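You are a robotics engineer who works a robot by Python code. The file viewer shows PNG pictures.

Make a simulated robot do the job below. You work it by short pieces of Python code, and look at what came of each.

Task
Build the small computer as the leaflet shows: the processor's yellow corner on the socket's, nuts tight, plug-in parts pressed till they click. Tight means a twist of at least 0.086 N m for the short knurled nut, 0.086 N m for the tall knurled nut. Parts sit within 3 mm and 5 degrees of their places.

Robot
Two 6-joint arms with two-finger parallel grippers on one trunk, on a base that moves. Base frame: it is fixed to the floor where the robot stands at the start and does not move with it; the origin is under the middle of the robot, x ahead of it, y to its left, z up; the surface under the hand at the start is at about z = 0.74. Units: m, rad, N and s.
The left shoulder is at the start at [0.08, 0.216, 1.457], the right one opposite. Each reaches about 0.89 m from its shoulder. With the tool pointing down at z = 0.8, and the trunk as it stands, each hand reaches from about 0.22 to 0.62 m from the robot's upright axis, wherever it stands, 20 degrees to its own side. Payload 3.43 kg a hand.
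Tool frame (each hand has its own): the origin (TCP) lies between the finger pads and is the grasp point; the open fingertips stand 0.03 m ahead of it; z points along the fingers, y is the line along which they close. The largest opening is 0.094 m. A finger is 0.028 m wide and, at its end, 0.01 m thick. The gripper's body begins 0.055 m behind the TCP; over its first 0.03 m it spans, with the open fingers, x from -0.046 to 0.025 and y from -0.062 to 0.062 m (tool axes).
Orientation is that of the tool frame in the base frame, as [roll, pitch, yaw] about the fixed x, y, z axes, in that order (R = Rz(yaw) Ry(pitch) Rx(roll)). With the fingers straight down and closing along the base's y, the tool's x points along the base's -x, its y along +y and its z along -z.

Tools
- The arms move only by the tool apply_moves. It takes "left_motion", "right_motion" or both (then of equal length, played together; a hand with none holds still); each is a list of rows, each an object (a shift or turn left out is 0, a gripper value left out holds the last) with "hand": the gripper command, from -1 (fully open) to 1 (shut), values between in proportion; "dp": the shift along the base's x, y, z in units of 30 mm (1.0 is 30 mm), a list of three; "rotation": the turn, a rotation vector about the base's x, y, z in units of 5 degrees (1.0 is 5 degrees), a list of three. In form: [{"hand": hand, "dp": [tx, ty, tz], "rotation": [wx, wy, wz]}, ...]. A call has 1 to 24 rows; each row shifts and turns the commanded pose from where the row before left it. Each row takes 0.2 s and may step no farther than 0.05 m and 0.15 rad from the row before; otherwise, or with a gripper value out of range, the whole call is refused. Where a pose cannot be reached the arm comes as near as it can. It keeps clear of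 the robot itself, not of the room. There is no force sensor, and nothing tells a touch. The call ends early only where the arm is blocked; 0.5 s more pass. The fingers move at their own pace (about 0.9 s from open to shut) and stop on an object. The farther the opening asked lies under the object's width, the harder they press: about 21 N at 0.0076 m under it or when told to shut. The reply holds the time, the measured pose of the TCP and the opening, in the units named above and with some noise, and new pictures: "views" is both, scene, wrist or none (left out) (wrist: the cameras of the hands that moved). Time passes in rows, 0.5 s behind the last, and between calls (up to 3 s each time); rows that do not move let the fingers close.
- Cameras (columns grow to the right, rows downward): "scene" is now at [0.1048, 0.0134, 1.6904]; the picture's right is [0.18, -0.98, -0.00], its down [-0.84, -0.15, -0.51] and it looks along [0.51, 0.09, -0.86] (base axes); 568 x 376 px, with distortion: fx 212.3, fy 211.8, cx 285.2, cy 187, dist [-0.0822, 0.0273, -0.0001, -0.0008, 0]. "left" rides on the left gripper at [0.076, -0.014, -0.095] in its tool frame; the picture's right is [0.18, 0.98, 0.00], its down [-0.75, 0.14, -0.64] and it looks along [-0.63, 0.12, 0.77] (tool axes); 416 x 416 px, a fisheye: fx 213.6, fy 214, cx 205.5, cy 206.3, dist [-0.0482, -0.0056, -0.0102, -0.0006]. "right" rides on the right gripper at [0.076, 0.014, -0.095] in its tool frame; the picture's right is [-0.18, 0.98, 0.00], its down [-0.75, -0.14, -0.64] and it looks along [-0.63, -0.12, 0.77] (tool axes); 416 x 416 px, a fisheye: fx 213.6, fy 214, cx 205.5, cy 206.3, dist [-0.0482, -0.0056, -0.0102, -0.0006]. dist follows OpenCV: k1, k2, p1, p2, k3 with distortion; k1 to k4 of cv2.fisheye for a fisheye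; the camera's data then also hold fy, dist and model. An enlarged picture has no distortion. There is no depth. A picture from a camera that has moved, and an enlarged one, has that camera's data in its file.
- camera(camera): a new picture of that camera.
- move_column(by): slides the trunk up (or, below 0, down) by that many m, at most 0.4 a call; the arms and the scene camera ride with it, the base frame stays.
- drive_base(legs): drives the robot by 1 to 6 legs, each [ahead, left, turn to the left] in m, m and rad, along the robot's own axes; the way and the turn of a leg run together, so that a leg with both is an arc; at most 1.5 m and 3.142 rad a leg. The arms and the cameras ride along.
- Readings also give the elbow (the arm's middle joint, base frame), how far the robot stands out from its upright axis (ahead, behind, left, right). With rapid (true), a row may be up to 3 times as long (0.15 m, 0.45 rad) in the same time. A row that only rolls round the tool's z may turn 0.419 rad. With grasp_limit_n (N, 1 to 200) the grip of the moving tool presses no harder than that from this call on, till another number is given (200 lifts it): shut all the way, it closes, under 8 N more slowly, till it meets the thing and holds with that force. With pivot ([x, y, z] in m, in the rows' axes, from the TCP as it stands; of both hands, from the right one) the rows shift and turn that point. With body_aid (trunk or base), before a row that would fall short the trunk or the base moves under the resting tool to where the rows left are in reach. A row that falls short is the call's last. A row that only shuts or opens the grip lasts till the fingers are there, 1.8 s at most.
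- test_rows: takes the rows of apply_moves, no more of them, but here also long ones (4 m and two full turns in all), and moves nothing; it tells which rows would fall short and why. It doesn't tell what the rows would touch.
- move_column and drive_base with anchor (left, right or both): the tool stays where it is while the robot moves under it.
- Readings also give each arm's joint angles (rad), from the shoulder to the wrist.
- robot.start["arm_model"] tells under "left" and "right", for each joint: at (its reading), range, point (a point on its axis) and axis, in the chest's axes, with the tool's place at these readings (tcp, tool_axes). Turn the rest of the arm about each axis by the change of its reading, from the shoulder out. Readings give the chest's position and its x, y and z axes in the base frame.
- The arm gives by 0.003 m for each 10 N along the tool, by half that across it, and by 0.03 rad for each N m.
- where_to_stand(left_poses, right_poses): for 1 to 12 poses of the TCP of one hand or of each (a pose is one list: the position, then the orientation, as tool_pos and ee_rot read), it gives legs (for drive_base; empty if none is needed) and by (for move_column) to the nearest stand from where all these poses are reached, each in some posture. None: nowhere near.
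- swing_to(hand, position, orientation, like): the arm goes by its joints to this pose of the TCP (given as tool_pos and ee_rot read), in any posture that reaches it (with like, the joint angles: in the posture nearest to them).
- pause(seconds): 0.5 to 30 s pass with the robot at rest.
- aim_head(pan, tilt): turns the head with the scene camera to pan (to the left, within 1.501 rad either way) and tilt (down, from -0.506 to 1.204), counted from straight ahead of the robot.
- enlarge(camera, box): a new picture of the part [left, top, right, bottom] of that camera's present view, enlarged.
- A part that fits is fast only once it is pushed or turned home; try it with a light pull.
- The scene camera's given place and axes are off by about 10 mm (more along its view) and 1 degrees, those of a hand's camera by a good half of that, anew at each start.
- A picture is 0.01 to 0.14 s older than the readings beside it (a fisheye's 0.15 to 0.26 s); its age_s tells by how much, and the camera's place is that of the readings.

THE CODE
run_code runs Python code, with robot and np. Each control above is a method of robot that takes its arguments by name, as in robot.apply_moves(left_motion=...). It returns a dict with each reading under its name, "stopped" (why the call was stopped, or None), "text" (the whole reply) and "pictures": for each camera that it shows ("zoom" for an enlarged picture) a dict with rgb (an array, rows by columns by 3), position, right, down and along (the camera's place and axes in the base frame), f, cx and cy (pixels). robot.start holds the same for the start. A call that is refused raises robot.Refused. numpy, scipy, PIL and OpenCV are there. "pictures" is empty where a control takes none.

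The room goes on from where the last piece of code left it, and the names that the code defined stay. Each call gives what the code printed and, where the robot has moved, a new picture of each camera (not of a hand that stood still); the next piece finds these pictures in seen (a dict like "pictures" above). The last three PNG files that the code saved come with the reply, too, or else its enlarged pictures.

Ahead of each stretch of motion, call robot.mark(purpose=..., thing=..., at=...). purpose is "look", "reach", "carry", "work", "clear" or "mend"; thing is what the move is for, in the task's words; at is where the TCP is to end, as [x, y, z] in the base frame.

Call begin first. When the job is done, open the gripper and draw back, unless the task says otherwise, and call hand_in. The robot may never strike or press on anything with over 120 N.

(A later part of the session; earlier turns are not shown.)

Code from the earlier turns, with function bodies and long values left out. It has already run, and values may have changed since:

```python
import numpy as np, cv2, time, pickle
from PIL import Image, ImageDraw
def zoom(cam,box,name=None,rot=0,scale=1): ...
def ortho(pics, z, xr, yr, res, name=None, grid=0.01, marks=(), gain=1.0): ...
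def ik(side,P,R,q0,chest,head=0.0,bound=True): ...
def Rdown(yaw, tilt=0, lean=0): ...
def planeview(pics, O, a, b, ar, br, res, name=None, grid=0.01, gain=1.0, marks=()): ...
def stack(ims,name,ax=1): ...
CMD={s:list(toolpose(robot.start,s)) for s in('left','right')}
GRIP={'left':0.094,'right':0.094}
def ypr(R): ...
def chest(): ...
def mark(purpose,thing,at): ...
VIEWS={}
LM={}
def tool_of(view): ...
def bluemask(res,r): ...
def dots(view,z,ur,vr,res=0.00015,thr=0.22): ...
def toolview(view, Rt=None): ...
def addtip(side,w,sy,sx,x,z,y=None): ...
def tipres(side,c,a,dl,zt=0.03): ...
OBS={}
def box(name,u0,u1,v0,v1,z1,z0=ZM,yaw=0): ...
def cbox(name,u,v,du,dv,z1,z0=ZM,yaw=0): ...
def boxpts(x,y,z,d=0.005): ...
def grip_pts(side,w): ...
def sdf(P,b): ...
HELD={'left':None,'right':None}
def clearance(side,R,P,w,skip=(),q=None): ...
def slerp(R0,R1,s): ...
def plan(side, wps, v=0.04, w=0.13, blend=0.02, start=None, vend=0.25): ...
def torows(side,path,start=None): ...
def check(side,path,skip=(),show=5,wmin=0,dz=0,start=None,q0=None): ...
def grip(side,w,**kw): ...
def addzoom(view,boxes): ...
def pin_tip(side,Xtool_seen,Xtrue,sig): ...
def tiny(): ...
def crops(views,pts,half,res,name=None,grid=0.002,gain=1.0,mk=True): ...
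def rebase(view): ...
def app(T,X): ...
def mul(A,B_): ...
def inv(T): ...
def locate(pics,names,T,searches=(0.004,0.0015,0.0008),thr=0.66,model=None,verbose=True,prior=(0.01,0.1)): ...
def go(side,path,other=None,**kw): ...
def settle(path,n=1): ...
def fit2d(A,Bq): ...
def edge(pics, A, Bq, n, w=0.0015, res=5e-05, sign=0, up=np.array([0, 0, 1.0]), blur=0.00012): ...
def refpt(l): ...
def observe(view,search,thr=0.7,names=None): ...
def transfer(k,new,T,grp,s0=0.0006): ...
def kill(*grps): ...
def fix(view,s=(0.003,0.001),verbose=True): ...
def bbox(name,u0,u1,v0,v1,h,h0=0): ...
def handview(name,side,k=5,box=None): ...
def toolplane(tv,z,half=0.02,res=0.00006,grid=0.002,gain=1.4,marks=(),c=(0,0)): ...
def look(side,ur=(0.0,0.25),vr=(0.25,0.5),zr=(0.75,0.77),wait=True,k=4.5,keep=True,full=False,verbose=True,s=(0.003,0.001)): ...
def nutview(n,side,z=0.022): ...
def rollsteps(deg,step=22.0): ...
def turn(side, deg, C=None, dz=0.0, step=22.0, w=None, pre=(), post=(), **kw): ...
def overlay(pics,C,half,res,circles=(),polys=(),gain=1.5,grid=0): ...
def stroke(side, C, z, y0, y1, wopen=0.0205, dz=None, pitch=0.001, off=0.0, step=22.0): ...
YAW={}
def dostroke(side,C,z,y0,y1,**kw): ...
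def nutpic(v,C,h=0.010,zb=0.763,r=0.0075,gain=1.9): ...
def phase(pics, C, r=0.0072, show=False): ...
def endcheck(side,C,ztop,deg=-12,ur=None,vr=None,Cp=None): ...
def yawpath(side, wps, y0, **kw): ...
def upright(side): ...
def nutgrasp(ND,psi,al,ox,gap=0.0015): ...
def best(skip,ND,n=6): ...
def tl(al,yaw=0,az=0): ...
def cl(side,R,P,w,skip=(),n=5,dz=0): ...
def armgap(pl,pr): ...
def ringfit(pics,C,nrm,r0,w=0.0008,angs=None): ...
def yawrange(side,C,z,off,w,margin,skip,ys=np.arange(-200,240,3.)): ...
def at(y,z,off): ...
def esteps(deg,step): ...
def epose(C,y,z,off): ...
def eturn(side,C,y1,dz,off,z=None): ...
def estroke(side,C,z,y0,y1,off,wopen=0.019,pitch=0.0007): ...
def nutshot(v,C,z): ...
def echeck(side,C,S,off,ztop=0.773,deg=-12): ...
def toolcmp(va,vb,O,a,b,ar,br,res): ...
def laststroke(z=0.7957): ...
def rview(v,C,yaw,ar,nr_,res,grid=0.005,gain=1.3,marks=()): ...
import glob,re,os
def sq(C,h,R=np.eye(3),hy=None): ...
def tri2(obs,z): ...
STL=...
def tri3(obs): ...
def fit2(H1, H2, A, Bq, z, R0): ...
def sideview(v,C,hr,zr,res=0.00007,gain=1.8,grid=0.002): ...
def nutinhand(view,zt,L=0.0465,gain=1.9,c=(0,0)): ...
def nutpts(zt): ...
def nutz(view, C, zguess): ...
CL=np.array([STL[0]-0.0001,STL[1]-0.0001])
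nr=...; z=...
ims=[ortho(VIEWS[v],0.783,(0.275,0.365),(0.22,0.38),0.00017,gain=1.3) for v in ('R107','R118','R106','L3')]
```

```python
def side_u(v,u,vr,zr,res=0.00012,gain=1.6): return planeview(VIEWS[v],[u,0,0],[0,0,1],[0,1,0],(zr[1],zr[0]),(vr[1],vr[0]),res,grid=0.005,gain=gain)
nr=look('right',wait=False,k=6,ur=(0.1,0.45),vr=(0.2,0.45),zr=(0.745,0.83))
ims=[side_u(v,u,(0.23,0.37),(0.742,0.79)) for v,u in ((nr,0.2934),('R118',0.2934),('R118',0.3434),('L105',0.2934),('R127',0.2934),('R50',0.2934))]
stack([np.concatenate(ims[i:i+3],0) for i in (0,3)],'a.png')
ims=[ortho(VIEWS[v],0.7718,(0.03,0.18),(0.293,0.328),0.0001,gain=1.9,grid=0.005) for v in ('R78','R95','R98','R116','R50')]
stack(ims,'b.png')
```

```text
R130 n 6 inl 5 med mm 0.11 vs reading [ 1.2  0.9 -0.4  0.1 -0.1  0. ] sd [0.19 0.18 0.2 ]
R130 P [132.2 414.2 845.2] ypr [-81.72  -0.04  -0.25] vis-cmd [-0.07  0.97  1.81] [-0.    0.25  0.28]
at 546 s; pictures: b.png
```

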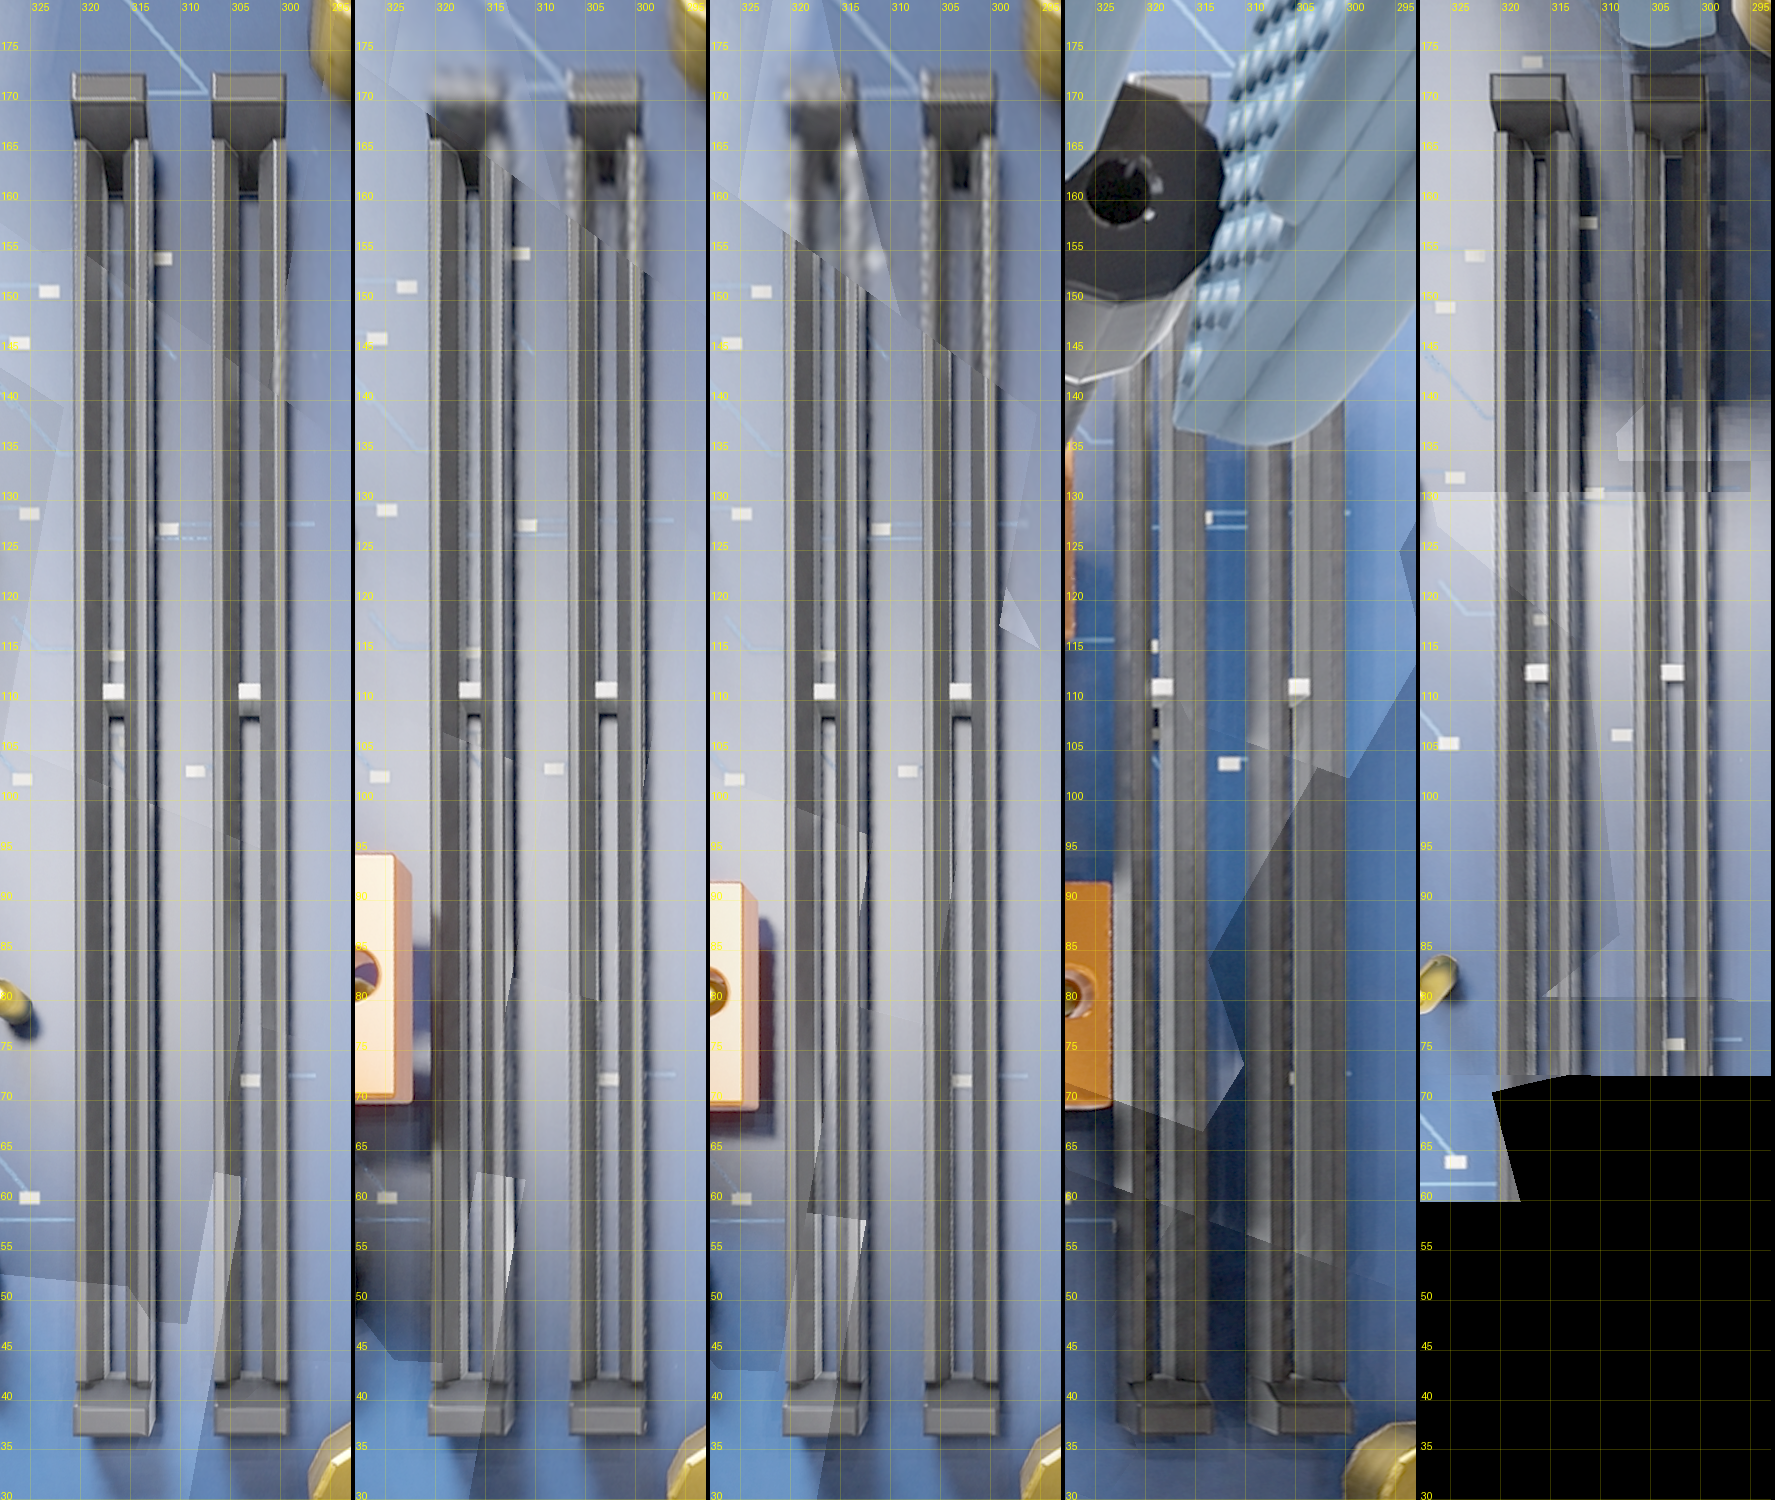

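View /tmp/a.png

```text
The path /tmp/a.png does not exist. Please provide a valid path.
```

```python
print(os.getcwd())
im=Image.open('a.png'); print(im.size); im.resize((int(im.width*0.8),int(im.height*0.8)),Image.LANCZOS).save('c.png')
```

```text
/workdir/runs/start0
(2342, 1203)
at 546 s; pictures: c.png
```

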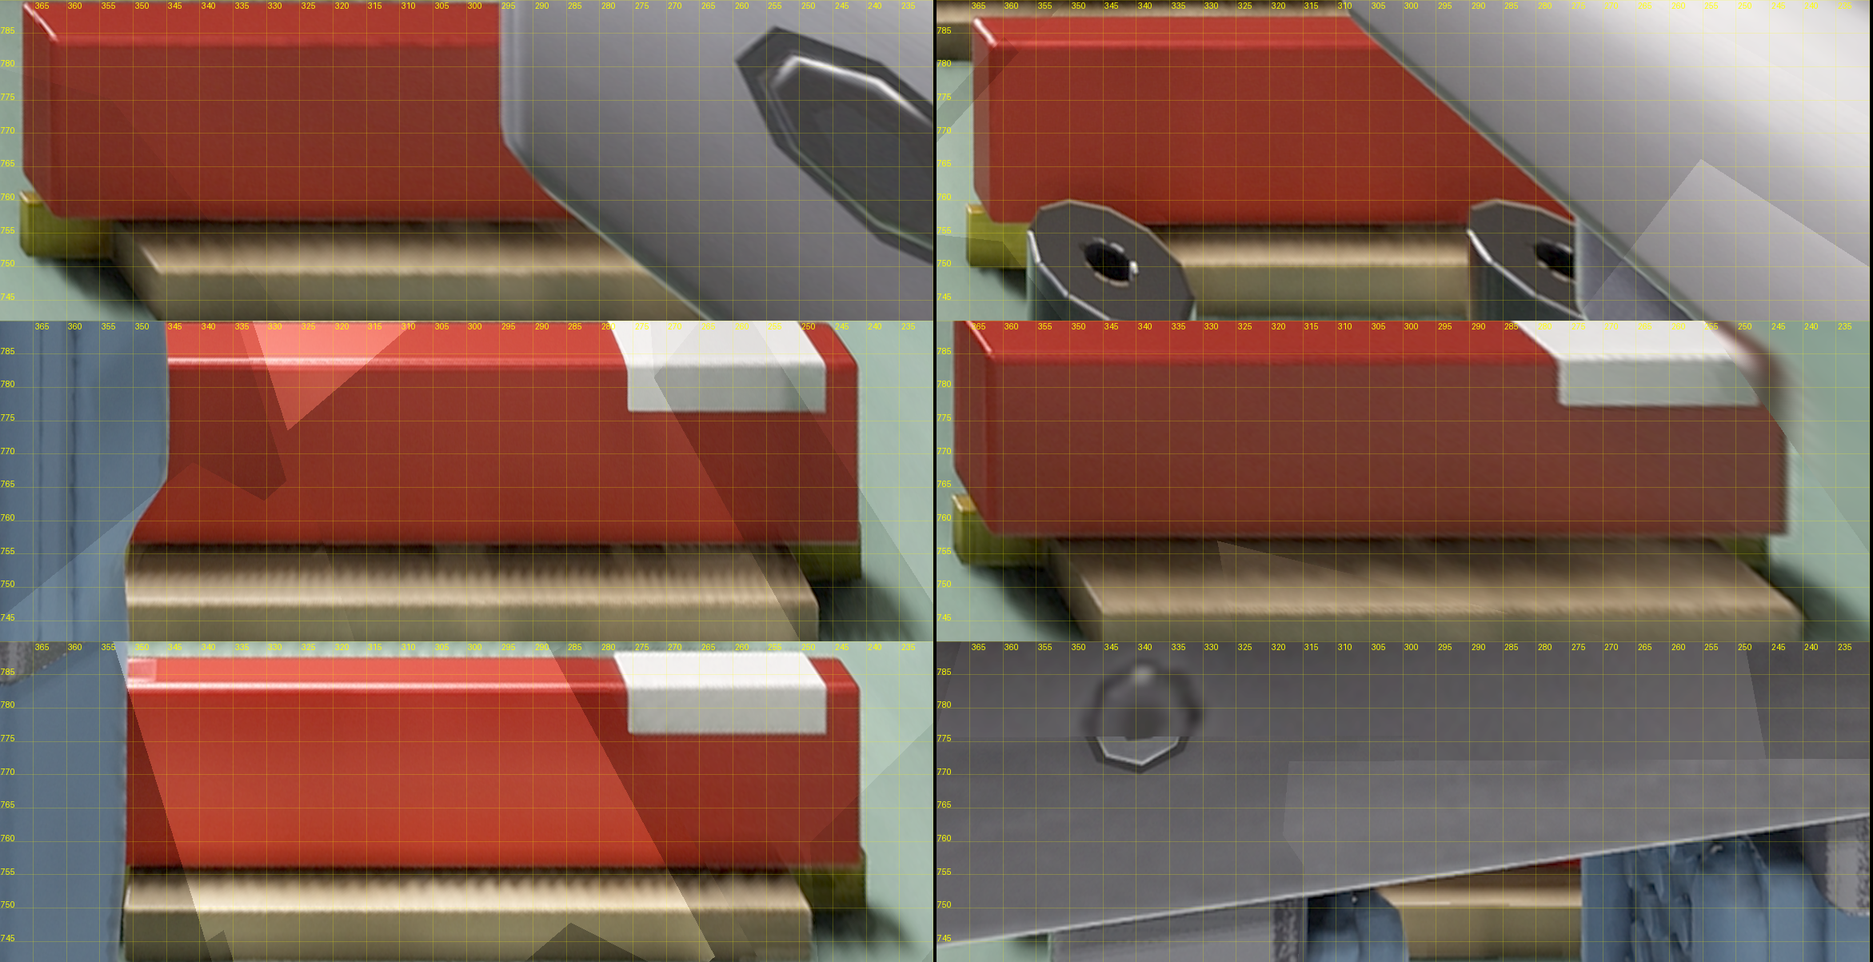

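```python
def reach(side,R,P,dz=0):
    c,h=chest(); sh=np.array([-0.229,0.5 if side=='left' else 0.069]); az=np.arctan2(P[1]-sh[1],P[0]-sh[0]); y=np.radians(ypr(R)[0])
    q0=np.array([-az if side=='right' else az,0.4,0,1.2,0,-1.6,0.0])
    best=9
    for q7 in (0,1.5,-1.5,2.6,-2.6):
        q0[6]=q7; q,e=ik(side,np.asarray(P,float),R,q0,c+[0,0,dz],h)
        if e<best: best,qb=e,q
        if e<3e-4: break
    return best,qb
def rs(side,R,P,dz=0):
    e,q=reach(side,R,P,dz); return 'ok(%.2f,%.2f)'%(q[3],q[5]) if e<3e-4 else 'X%.0f'%(e*1000)
print(chest())
for dz in (0,-0.03,-0.06):
    for side,yaw in (('left',-90),('right',90),('right',-90)):
        for t in (0,15,25):
            print('dz',dz,side,yaw,'tilt',t,'ramF',rs(side,Rdown(yaw,t),[0.2966,0.3008,0.805],dz),'ramB',rs(side,Rdown(yaw,t),[0.3466,0.3008,0.80],dz),'slot hover',rs(side,Rdown(yaw+90,t),[0.1046,0.31,0.845],dz))
tiny()
```

```text
(array([-0.3076,  0.2834,  1.3271]), np.float64(0.0012249929888779305))
dz 0 left -90 tilt 0 ramF ok(0.90,-1.54) ramB X3 slot hover ok(1.84,-1.94)
dz 0 left -90 tilt 15 ramF ok(0.99,-1.49) ramB ok(0.48,-1.26) slot hover ok(1.96,-1.72)
dz 0 left -90 tilt 25 ramF ok(0.99,-1.46) ramB ok(0.49,-1.25) slot hover ok(2.01,-1.55)
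dz 0 right 90 tilt 0 ramF ok(0.80,-1.49) ramB X11 slot hover ok(1.74,-1.92)
dz 0 right 90 tilt 15 ramF ok(0.92,-1.45) ramB X2 slot hover X14
dz 0 right 90 tilt 25 ramF ok(0.94,-1.41) ramB ok(0.24,-1.11) slot hover X32
dz 0 right -90 tilt 0 ramF ok(0.80,-1.49) ramB X11 slot hover ok(1.74,-1.92)
dz 0 right -90 tilt 15 ramF ok(0.45,-1.44) ramB X27 slot hover ok(1.86,-1.72)
dz 0 right -90 tilt 25 ramF X11 ramB X41 slot hover ok(1.91,-1.58)
dz -0.03 left -90 tilt 0 ramF ok(1.02,-1.64) ramB ok(0.55,-1.42) slot hover X4
dz -0.03 left -90 tilt 15 ramF ok(1.10,-1.59) ramB ok(0.70,-1.42) slot hover ok(2.03,-1.81)
dz -0.03 left -90 tilt 25 ramF ok(1.11,-1.55) ramB ok(0.71,-1.39) slot hover ok(2.08,-1.64)
dz -0.03 right 90 tilt 0 ramF ok(0.93,-1.60) ramB X1 slot hover ok(1.81,-2.01)
dz -0.03 right 90 tilt 15 ramF ok(1.04,-1.55) ramB ok(0.59,-1.35) slot hover X32
dz -0.03 right 90 tilt 25 ramF ok(1.06,-1.51) ramB ok(0.63,-1.33) slot hover X52
dz -0.03 right -90 tilt 0 ramF ok(0.93,-1.60) ramB X1 slot hover ok(1.81,-2.01)
dz -0.03 right -90 tilt 15 ramF ok(0.68,-1.60) ramB X17 slot hover ok(1.93,-1.81)
dz -0.03 right -90 tilt 25 ramF X2 ramB X31 slot hover ok(1.98,-1.67)
dz -0.06 left -90 tilt 0 ramF ok(1.11,-1.73) ramB ok(0.73,-1.55) slot hover X21
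dz -0.06 left -90 tilt 15 ramF ok(1.19,-1.68) ramB ok(0.84,-1.53) slot hover ok(2.10,-1.91)
dz -0.06 left -90 tilt 25 ramF ok(1.20,-1.63) ramB ok(0.86,-1.50) slot hover ok(2.15,-1.74)
dz -0.06 right 90 tilt 0 ramF ok(1.03,-1.70) ramB ok(0.58,-1.48) slot hover X17
dz -0.06 right 90 tilt 15 ramF ok(1.13,-1.64) ramB ok(0.76,-1.48) slot hover X50
dz -0.06 right 90 tilt 25 ramF ok(1.16,-1.59) ramB ok(0.79,-1.45) slot hover X70
dz -0.06 right -90 tilt 0 ramF ok(1.03,-1.70) ramB ok(0.58,-1.48) slot hover X17
dz -0.06 right -90 tilt 15 ramF ok(0.82,-1.72) ramB X8 slot hover ok(2.00,-1.91)
dz -0.06 right -90 tilt 25 ramF ok(0.57,-1.68) ramB X22 slot hover ok(2.05,-1.76)
at 546 s; pictures: t.png
```

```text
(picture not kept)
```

```python
p1=zoom('scene',[448,232,488,259]); p2=zoom('scene',[434,212,474,239]); p3=zoom('scene',[424,228,464,255]); p4=zoom('scene',[460,216,500,243])
ims=[cv2.resize(p['rgb'],(840,560),interpolation=cv2.INTER_CUBIC) for p in (p1,p2,p3,p4)]
stack([np.concatenate(ims[:2],1),np.concatenate(ims[2:],1)],'a.png',0)
```

```text
at 546 s; pictures: a.png
```

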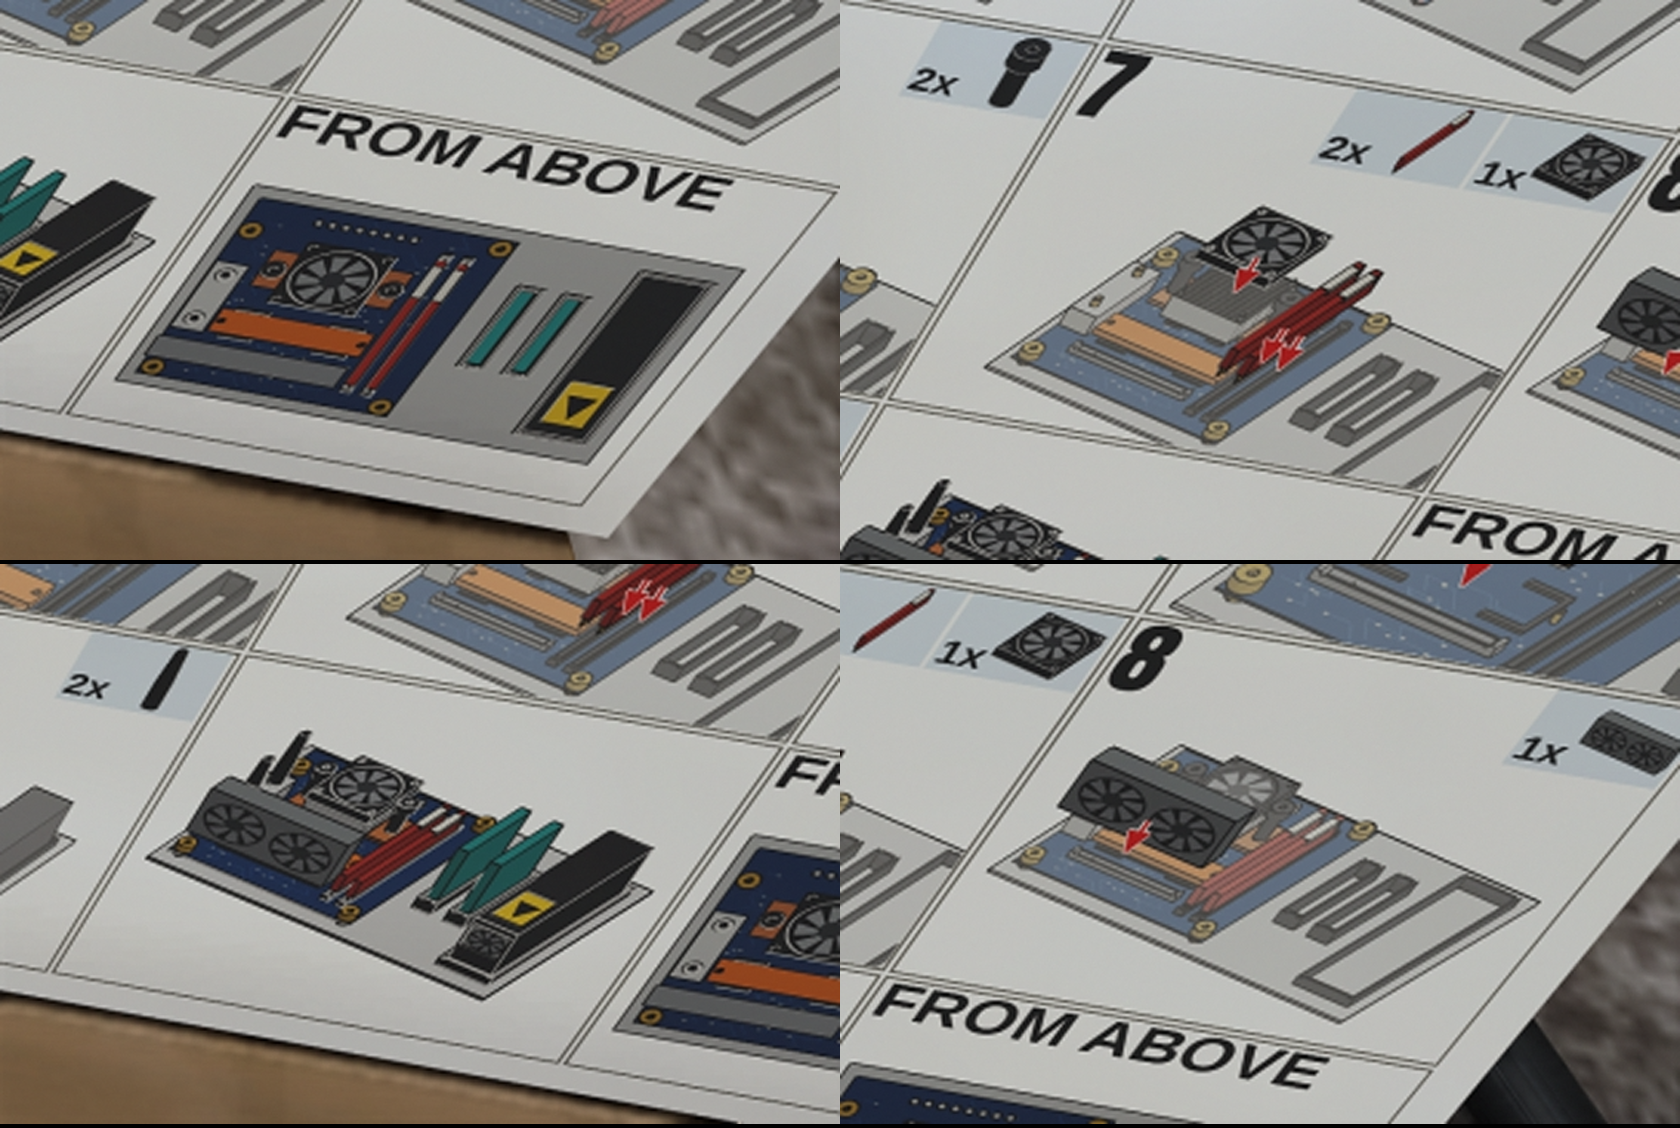

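```python
rebase(nr)
RF=np.array([0.2966,0.3008]); RB=np.array([0.3466,0.3008]); ZR=0.7828
cbox('ramF',*RF,0.0063,0.125,ZR); cbox('ramB',*RB,0.0063,0.125,ZR); cbox('rrF',*RF,0.014,0.102,0.755); cbox('rrB',*RB,0.014,0.102,0.755)
R0,P0=CMD['right']; y=YAW['right']
GRIP['right']=0.026
rg=np.array([*RF,ZR+0.015])
pr=settle(yawpath('right',[dict(P=P0+[0.001,0,0.018],y=y,v=0.012,b=0.007),dict(P=[0.275,0.318,0.864],y=-89,w=0.024,b=0.025),dict(P=[*RF,0.830],y=-90,b=0.01),dict(P=rg,y=-90,v=0.014)],y,w=0.14))
m=check('right',pr,show=6)
GRIP['right']=0.0
g=armgap([(CMD['left'][1],CMD['left'][0],0.03)],pr)
if m>0.002 and g>0.03:
    mark('clear','tall knurled nut',P0+[0,0,0.018])
    go('right',[(P0,R0,0.026)])
    mark('reach','memory stick',rg)
    go('right',pr); YAW['right']=-90
    nr=look('right',ur=(0.10,0.42),vr=(0.2,0.46),zr=(0.745,0.80),k=5)
    tv=toolview(nr); Rt,Pt=tool_of(nr)
    a=planeview(tv,[0,0,Pt[2]-ZR],[0,1,0],[1,0,0],(-0.02,0.02),(-0.07,0.07),0.0001,grid=0.005,gain=1.3)
    stack([a],'a.png')
```

```text
rebase right P [132.2 414.2 845.2] ypr [-81.72  -0.04  -0.25] shift mm [-0.1  1.   1.8] deg [-0.    0.25  0.28]
rows 12 unreached [] q end [-0.42  0.7   0.    0.76  0.   -1.46  1.99] min q4 0.76 min q6 -1.85
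 clear: ['f-/tnL 3.8@0', 'f+/tnL 4.2@0', 'f+/ramF 8.9@8', 'f-/ramF 8.9@8', 'f-/hp2 9.2@0', 'f+/hp0 9.4@0']
arm gap 32 mm at row 1
right P=[131.  413.5 845.6] ypr=[-82.19  -0.11  -0.38] w=25.8 | meas-cmd mm [-1.2 -0.7  0.4] deg [ 0.06  0.14 -0.47] | q=[-0.76  0.42  0.    1.4   0.   -1.82  2.2 ]
right P=[295.2 299.3 799.4] ypr=[-90.1   -0.17   0.03] w=23.7 | meas-cmd mm [-1.4 -1.5  1.6] deg [ 0.17 -0.03 -0.1 ] | q=[-0.41  0.69  0.    0.78  0.   -1.48  1.99]
R131 n 7 inl 7 med mm 0.09 vs reading [ 1.2  0.7 -0.2 -0.8  0.2 -0.6] sd [0.2  0.19 0.23]
R131 P [297.1 299.6 798.6] ypr [-90.13  -0.09  -0.01] vis-cmd [ 0.52 -1.16  0.8 ] [ 0.09  0.01 -0.13]
at 550 s; pictures: scene, right, a.png
```

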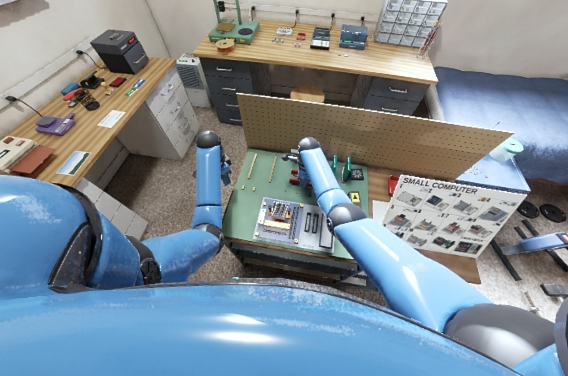

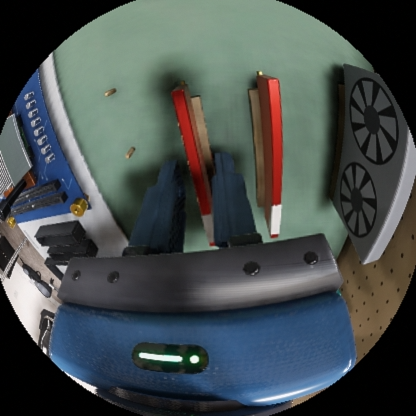

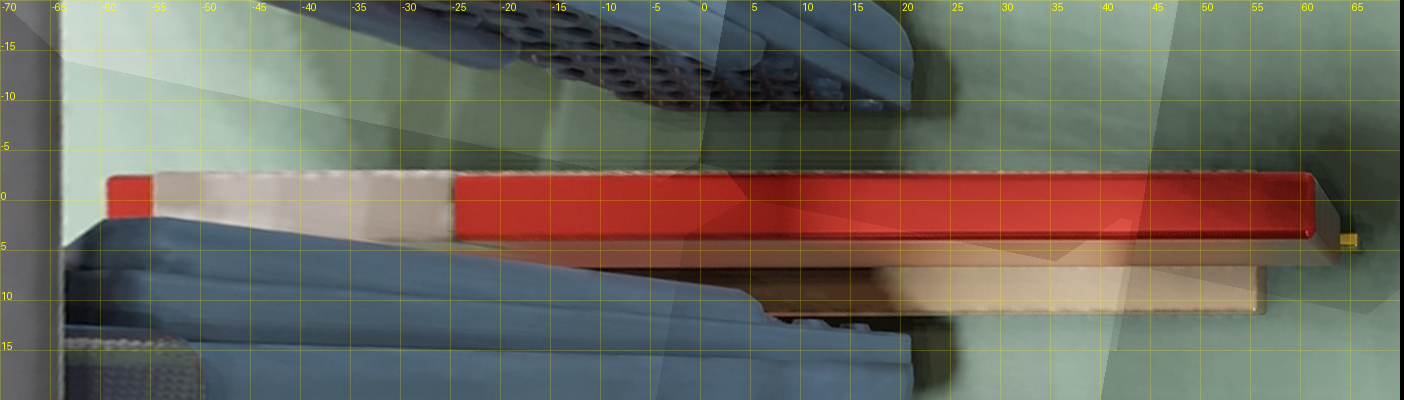

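```python
kill('ram2')
Rr,Pr=CMD['right']; Pr2=Pr+[0.0004,0.0008,0]
go('right',[(Pr2,Rr,0.015),(Pr2,Rr,0.0)])
nr=look('right',ur=(0.10,0.42),vr=(0.2,0.46),zr=(0.745,0.80),k=5)
tv=toolview(nr); Rt,Pt=tool_of(nr); zr_=Pt[2]-ZR; print(zr_)
def ramview(view,zt,res=0.0001):
    tv=toolview(view)
    a=planeview(tv,[0,0,zt],[0,1,0],[1,0,0],(-0.012,0.012),(-0.07,0.07),res,grid=0.005,gain=1.3)
    b=planeview(tv,[0,0,zt+0.0265],[0,1,0],[1,0,0],(-0.007,0.007),(0.052,0.07),0.00003,grid=0.001,gain=1.6)
    c=planeview(tv,[0,0,zt],[0,1,0],[1,0,0],(-0.007,0.007),(0.052,0.07),0.00003,grid=0.001,gain=1.6)
    d=np.concatenate([c,b],1); W_=max(a.shape[1],d.shape[1])
    return np.concatenate([np.pad(x,((0,3),(0,W_-x.shape[1]),(0,0))) for x in(a,d)],0)
stack([ramview(nr,zr_)],'a.png')
```

```text
right P=[295.5 299.8 798.3] ypr=[-90.1   -0.17   0.03] w=5.7 | meas-cmd mm [-1.5 -1.8  0.5] deg [ 0.17 -0.03 -0.1 ] | q=[-0.42  0.7   0.    0.77  0.   -1.47  1.99]
R132 n 7 inl 7 med mm 0.09 vs reading [ 1.4  1.   0.5 -0.1 -0.   0.6] sd [0.19 0.19 0.22]
R132 P [297.5 300.9 797.6] ypr [-90.14  -0.05  -0.03] vis-cmd [ 0.46 -0.72 -0.2 ] [ 0.05  0.03 -0.14]
0.014800567789525654
at 552 s; pictures: scene, right, a.png
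```

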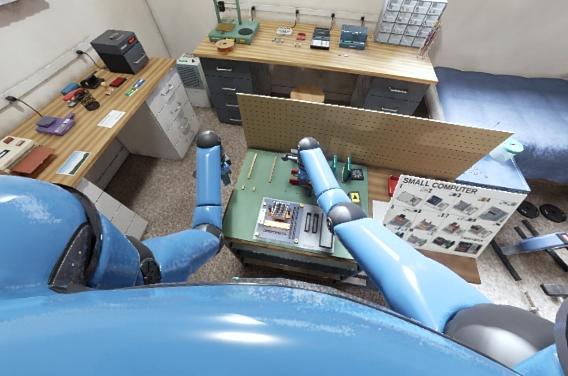

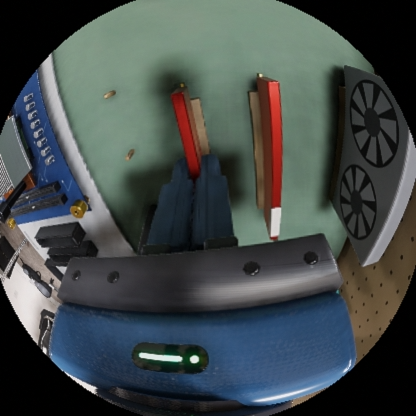

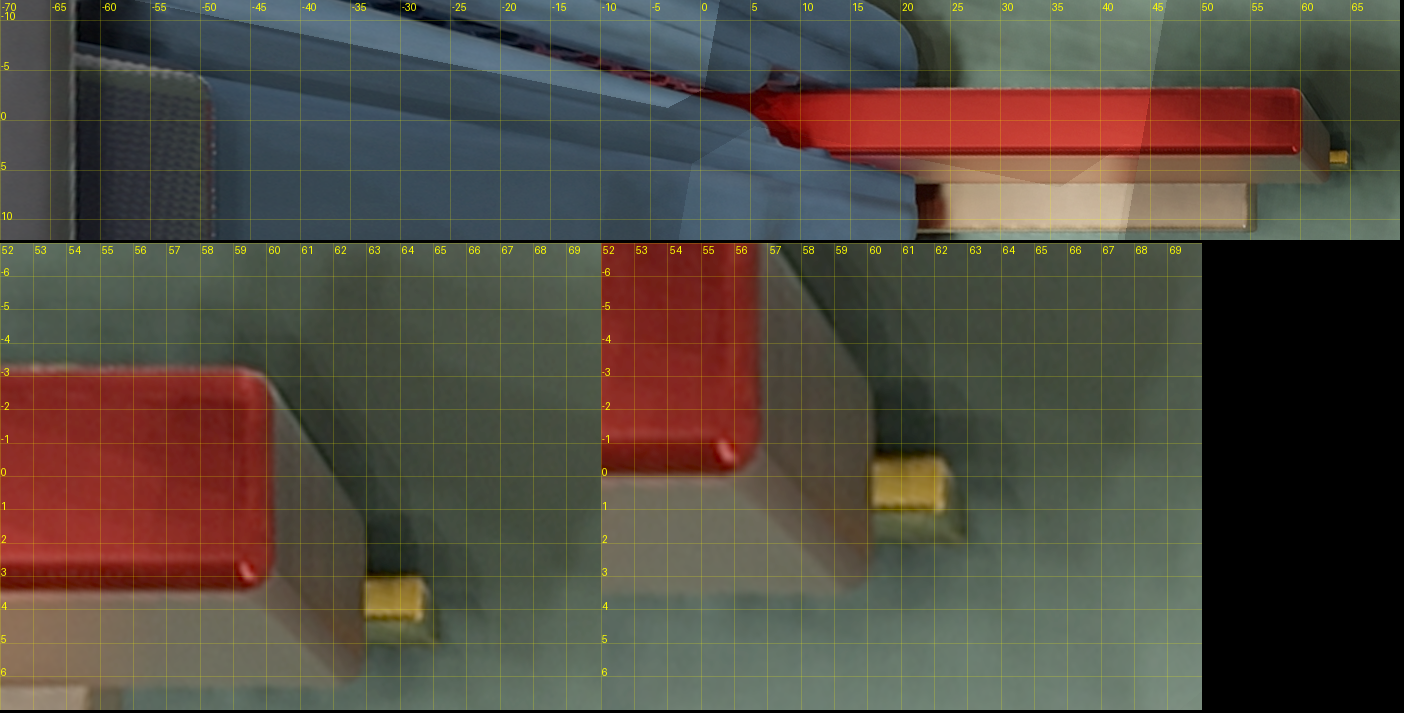

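```python
rebase(nr); OBS.pop('ramF')
def rampts(zt): return np.vstack([boxpts((-0.060,0.060),(-0.0032,0.0032),(zt,zt+0.027),0.005),boxpts((-0.0624,0.0624),(-0.0008,0.0008),(zt+0.027,zt+0.036),0.004)])
HELD['right']=rampts(0.0148)
SR=np.array([0.1046,0.3030]); SL=np.array([0.1046,0.3171])
R0,P0=CMD['right']; hv=np.array([*SR,0.8268])
pr=settle(yawpath('right',[dict(P=P0+[0,0,0.018],y=-90,v=0.015,b=0.008),dict(P=[0.290,0.312,0.882],y=-80,b=0.022),dict(P=[0.205,0.306,0.880],y=-22,b=0.025),dict(P=[0.115,0.300,0.850],y=0,b=0.012),dict(P=hv,y=0.05,v=0.012)],-90,v=0.035,w=0.14))
m=check('right',pr,show=8,wmin=0.0057,skip=('table','rrF'))
g=armgap([(CMD['left'][1],CMD['left'][0],0.03)],pr)
tiny()
```

```text
rebase right P [297.5 300.9 797.6] ypr [-90.14  -0.05  -0.03] shift mm [ 0.5 -0.7 -0.2] deg [ 0.05  0.03 -0.14]
rows 18 unreached [] q end [-0.61  0.15  0.    1.71  0.   -1.87  0.62] min q4 0.79 min q6 -1.93
 clear: ['held/tnR 2.6@11', 'held/slotR 4.2@16', 'f+/tnR 8.5@15', 'held/nFR 8.9@16', 'held/slotL 10.7@16', 'held/nBR 11.5@15', 'held/board 13.0@16', 'held/antL 17.4@11']
arm gap 136 mm at row 5
at 552 s; pictures: t.png
```

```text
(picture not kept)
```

```python
pr=settle(yawpath('right',[dict(P=P0+[0,0,0.018],y=-90,v=0.015,b=0.008),dict(P=[0.292,0.308,0.884],y=-72,b=0.022),dict(P=[0.205,0.298,0.884],y=-8,b=0.025),dict(P=[0.113,0.299,0.850],y=0,b=0.012),dict(P=hv,y=0.05,v=0.012)],-90,v=0.035,w=0.14))
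m=check('right',pr,show=8,wmin=0.0057,skip=('table','rrF'))
if m>0.004:
    mark('carry','memory stick',hv)
    go('right',pr); YAW['right']=0
    nr=look('right',k=5); Rt,Pt=tool_of(nr)
    PE=[np.array([0.0624,0.0003,0.0508]),np.array([-0.0624,0.0003,0.0508])]
    for e in PE: print(np.round((Pt+Rt@e)*1000,2))
    stack([ramview(nr,0.0148)],'a.png')
```

```text
rows 19 unreached [] q end [-0.61  0.15  0.    1.71  0.   -1.87  0.62] min q4 0.79 min q6 -1.94
 clear: ['held/slotR 4.2@17', 'f+/tnR 8.7@17', 'held/nFR 8.9@17', 'held/slotL 10.7@17', 'held/nBR 11.6@16', 'held/board 13.0@17', 'held/tnR 19.0@11', 'held/cover 20.2@17']
right P=[103.5 301.7 826.6] ypr=[-0.31 -0.29  0.15] w=5.7 | meas-cmd mm [-1.1 -1.3 -0.2] deg [ 0.15  0.29 -0.36] | q=[-0.61  0.15  0.    1.72  0.01 -1.87  0.61]
R133 n 16 inl 15 med mm 0.06 vs reading [ 0.7  0.5  0.6  0.7 -0.1  0.4] sd [0.15 0.14 0.12]
R133 P [104.5 302.2 827.6] ypr [-0.23 -0.16  0.28] vis-cmd [-0.13 -0.78  0.84] [ 0.28  0.16 -0.28]
[ 41.93 303.02 777.02]
[166.73 302.51 776.67]
at 557 s; pictures: scene, right, a.png
```

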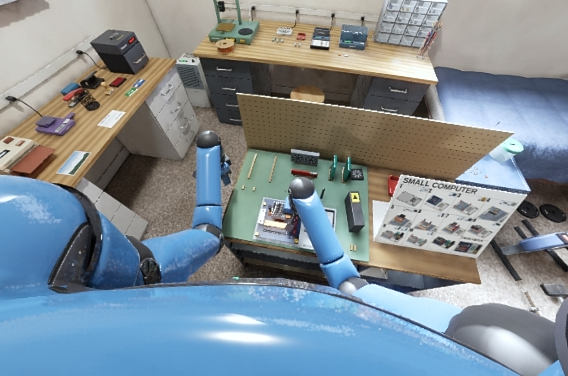

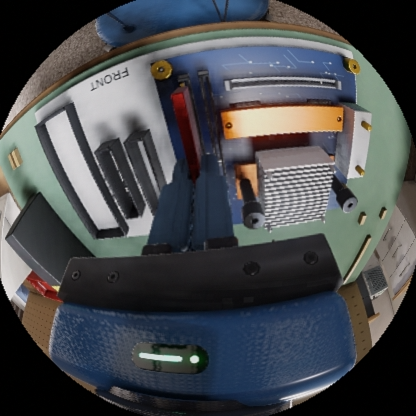

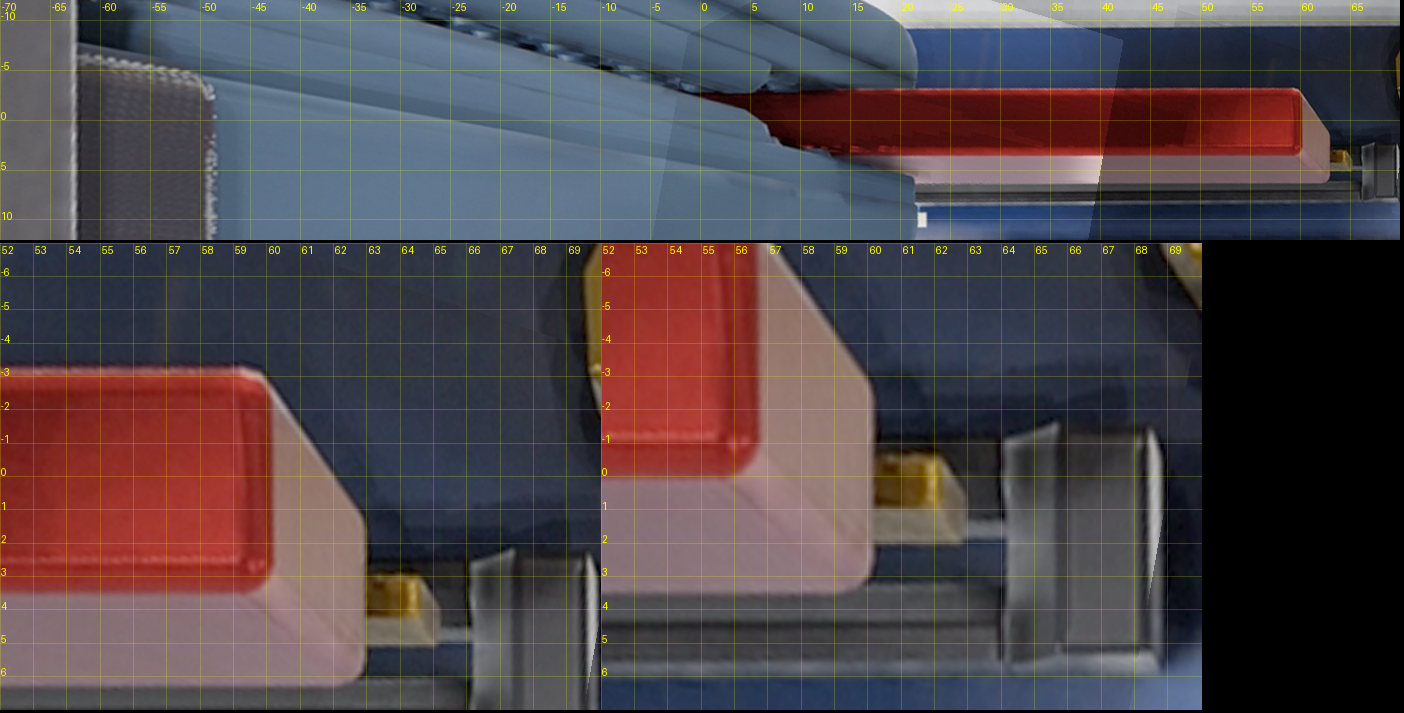

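```python
def prebase(view,f=0.6):
    s=VIEWS[view][0]['cam']; R,P=tool_of(view); Rc,Pc=CMD[s]; CMD[s]=[slerp(Rc,R,f),Pc+(P-Pc)*f]
prebase(nr)
Rn=Rdown(0.05); c=SR+[0,-0.0003]
go('right',settle(plan('right',[dict(P=[*c,0.8195],R=Rn,v=0.003)])))
nr=look('right',k=5); Rt,Pt=tool_of(nr)
for e in PE: print(np.round((Pt+Rt@e)*1000,2))
stack([ramview(nr,0.0148)],'a.png')
```

```text
right P=[102.9 303.7 821.7] ypr=[-0.14 -0.11 -0.03] w=5.7 | meas-cmd mm [-1.7  1.   2.2] deg [-0.03  0.11 -0.19] | q=[-0.61  0.15  0.    1.7   0.   -1.85  0.62]
R134 n 16 inl 15 med mm 0.07 vs reading [ 1.  -0.5 -0.3  0.2  0.  -0.2] sd [0.14 0.14 0.11]
R134 P [104.1 302.9 821.2] ypr [-0.19  0.01 -0.01] vis-cmd [-0.54  0.16  1.74] [-0.01 -0.01 -0.24]
[ 41.67 303.36 770.43]
[166.47 302.94 770.45]
at 559 s; pictures: scene, right, a.png
```

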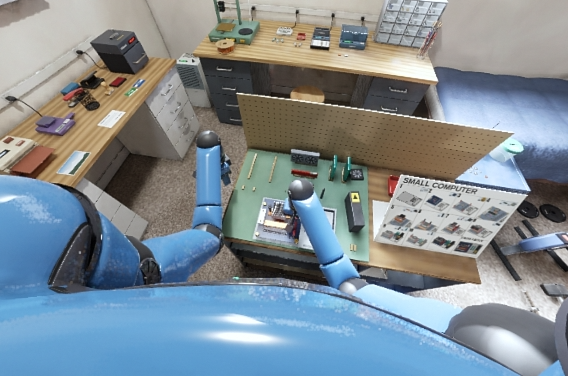

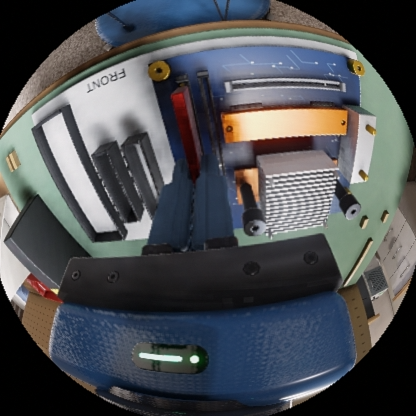

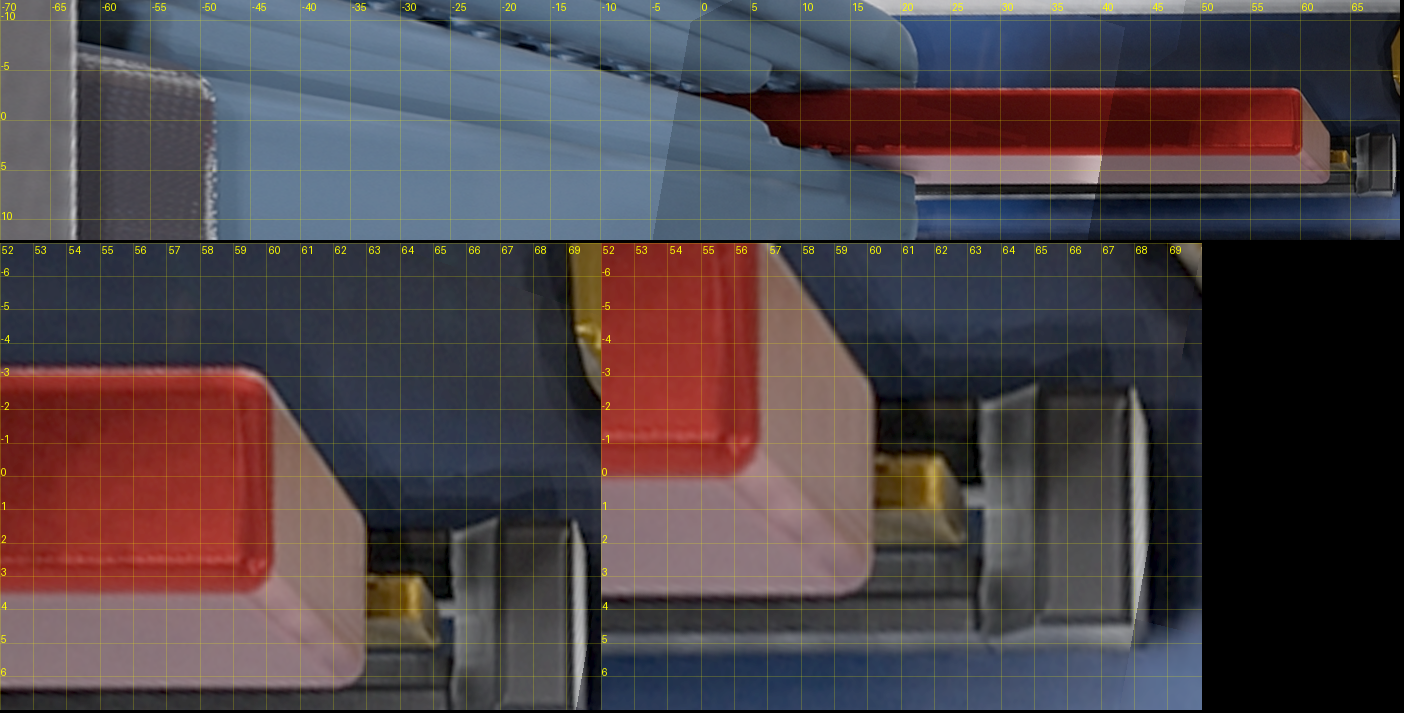

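```python
rebase(nr)
mark('work','memory stick',[*c,0.8138])
go('right',settle(plan('right',[dict(P=[c[0],c[1],0.8200],R=Rdown(0.0),v=0.002,b=0.0005),dict(P=[*c,0.8138],v=0.002)])))
nr=look('right',k=5); Rt,Pt=tool_of(nr)
for e in PE: print(np.round((Pt+Rt@e)*1000,2))
stack([ramview(nr,0.0148)],'a.png')
```

```text
rebase right P [104.1 302.9 821.2] ypr [-0.19  0.01 -0.01] shift mm [-0.5  0.2  1.7] deg [-0.01 -0.01 -0.24]
right P=[103.  301.7 816.6] ypr=[0.32 0.06 0.21] w=5.7 | meas-cmd mm [-1.6 -1.   2.8] deg [ 0.21 -0.06  0.32] | q=[-0.61  0.15  0.    1.69  0.   -1.84  0.61]
R135 n 17 inl 16 med mm 0.05 vs reading [ 1.   1.1  0.4  0.7  0.1 -0.3] sd [0.13 0.14 0.11]
R135 P [104.  302.8 817.8] ypr [0.29 0.14 0.21] vis-cmd [-0.59  0.05  4.02] [ 0.21 -0.14  0.29]
[ 41.73 302.92 766.87]
[166.53 303.55 767.17]
at 561 s; pictures: scene, right, a.png
```

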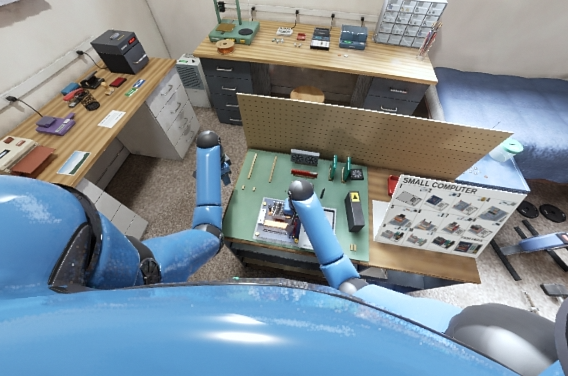

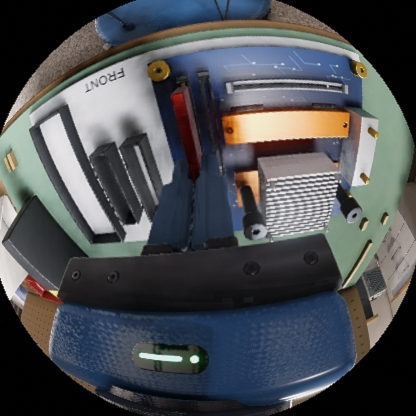

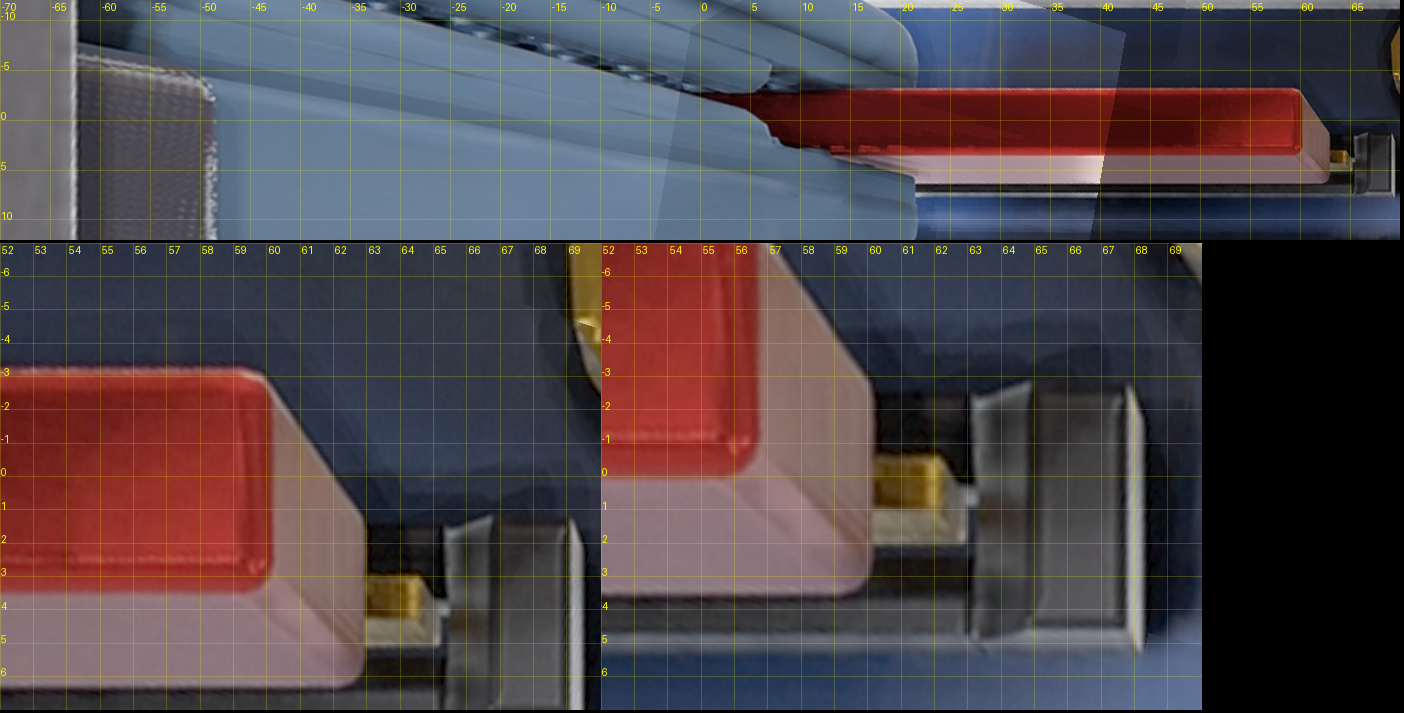

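```python
R0,P0=CMD['right']
go('right',settle([(P0+[0.0005,-0.0001,0],R0,0.0),(P0+[0.0006,-0.0002,-0.0015],R0,0.0),(P0+[0.0006,-0.0002,-0.003],R0,0.0),(P0+[0.0006,-0.0002,-0.004],R0,0.0)]))
nr=look('right',k=5); Rt,Pt=tool_of(nr)
for e in PE: print(np.round((Pt+Rt@e)*1000,2))
stack([ramview(nr,0.0148)],'a.png')
```

```text
right P=[102.8 303.  814.3] ypr=[ 0.32 -0.17  0.09] w=5.7 | meas-cmd mm [-2.4  0.5  4.5] deg [0.09 0.17 0.32] | q=[-0.61  0.15  0.    1.68  0.   -1.83  0.61]
R136 n 18 inl 17 med mm 0.07 vs reading [ 1.2  0.3 -0.5  0.5 -0.1  0.2] sd [0.13 0.13 0.1 ]
R136 P [104.1 302.8 813.6] ypr [ 0.29 -0.06  0.14] vis-cmd [-1.06  0.31  3.81] [0.14 0.06 0.29]
[ 41.69 302.91 762.87]
[166.49 303.54 762.74]
at 562 s; pictures: scene, right, a.png
```

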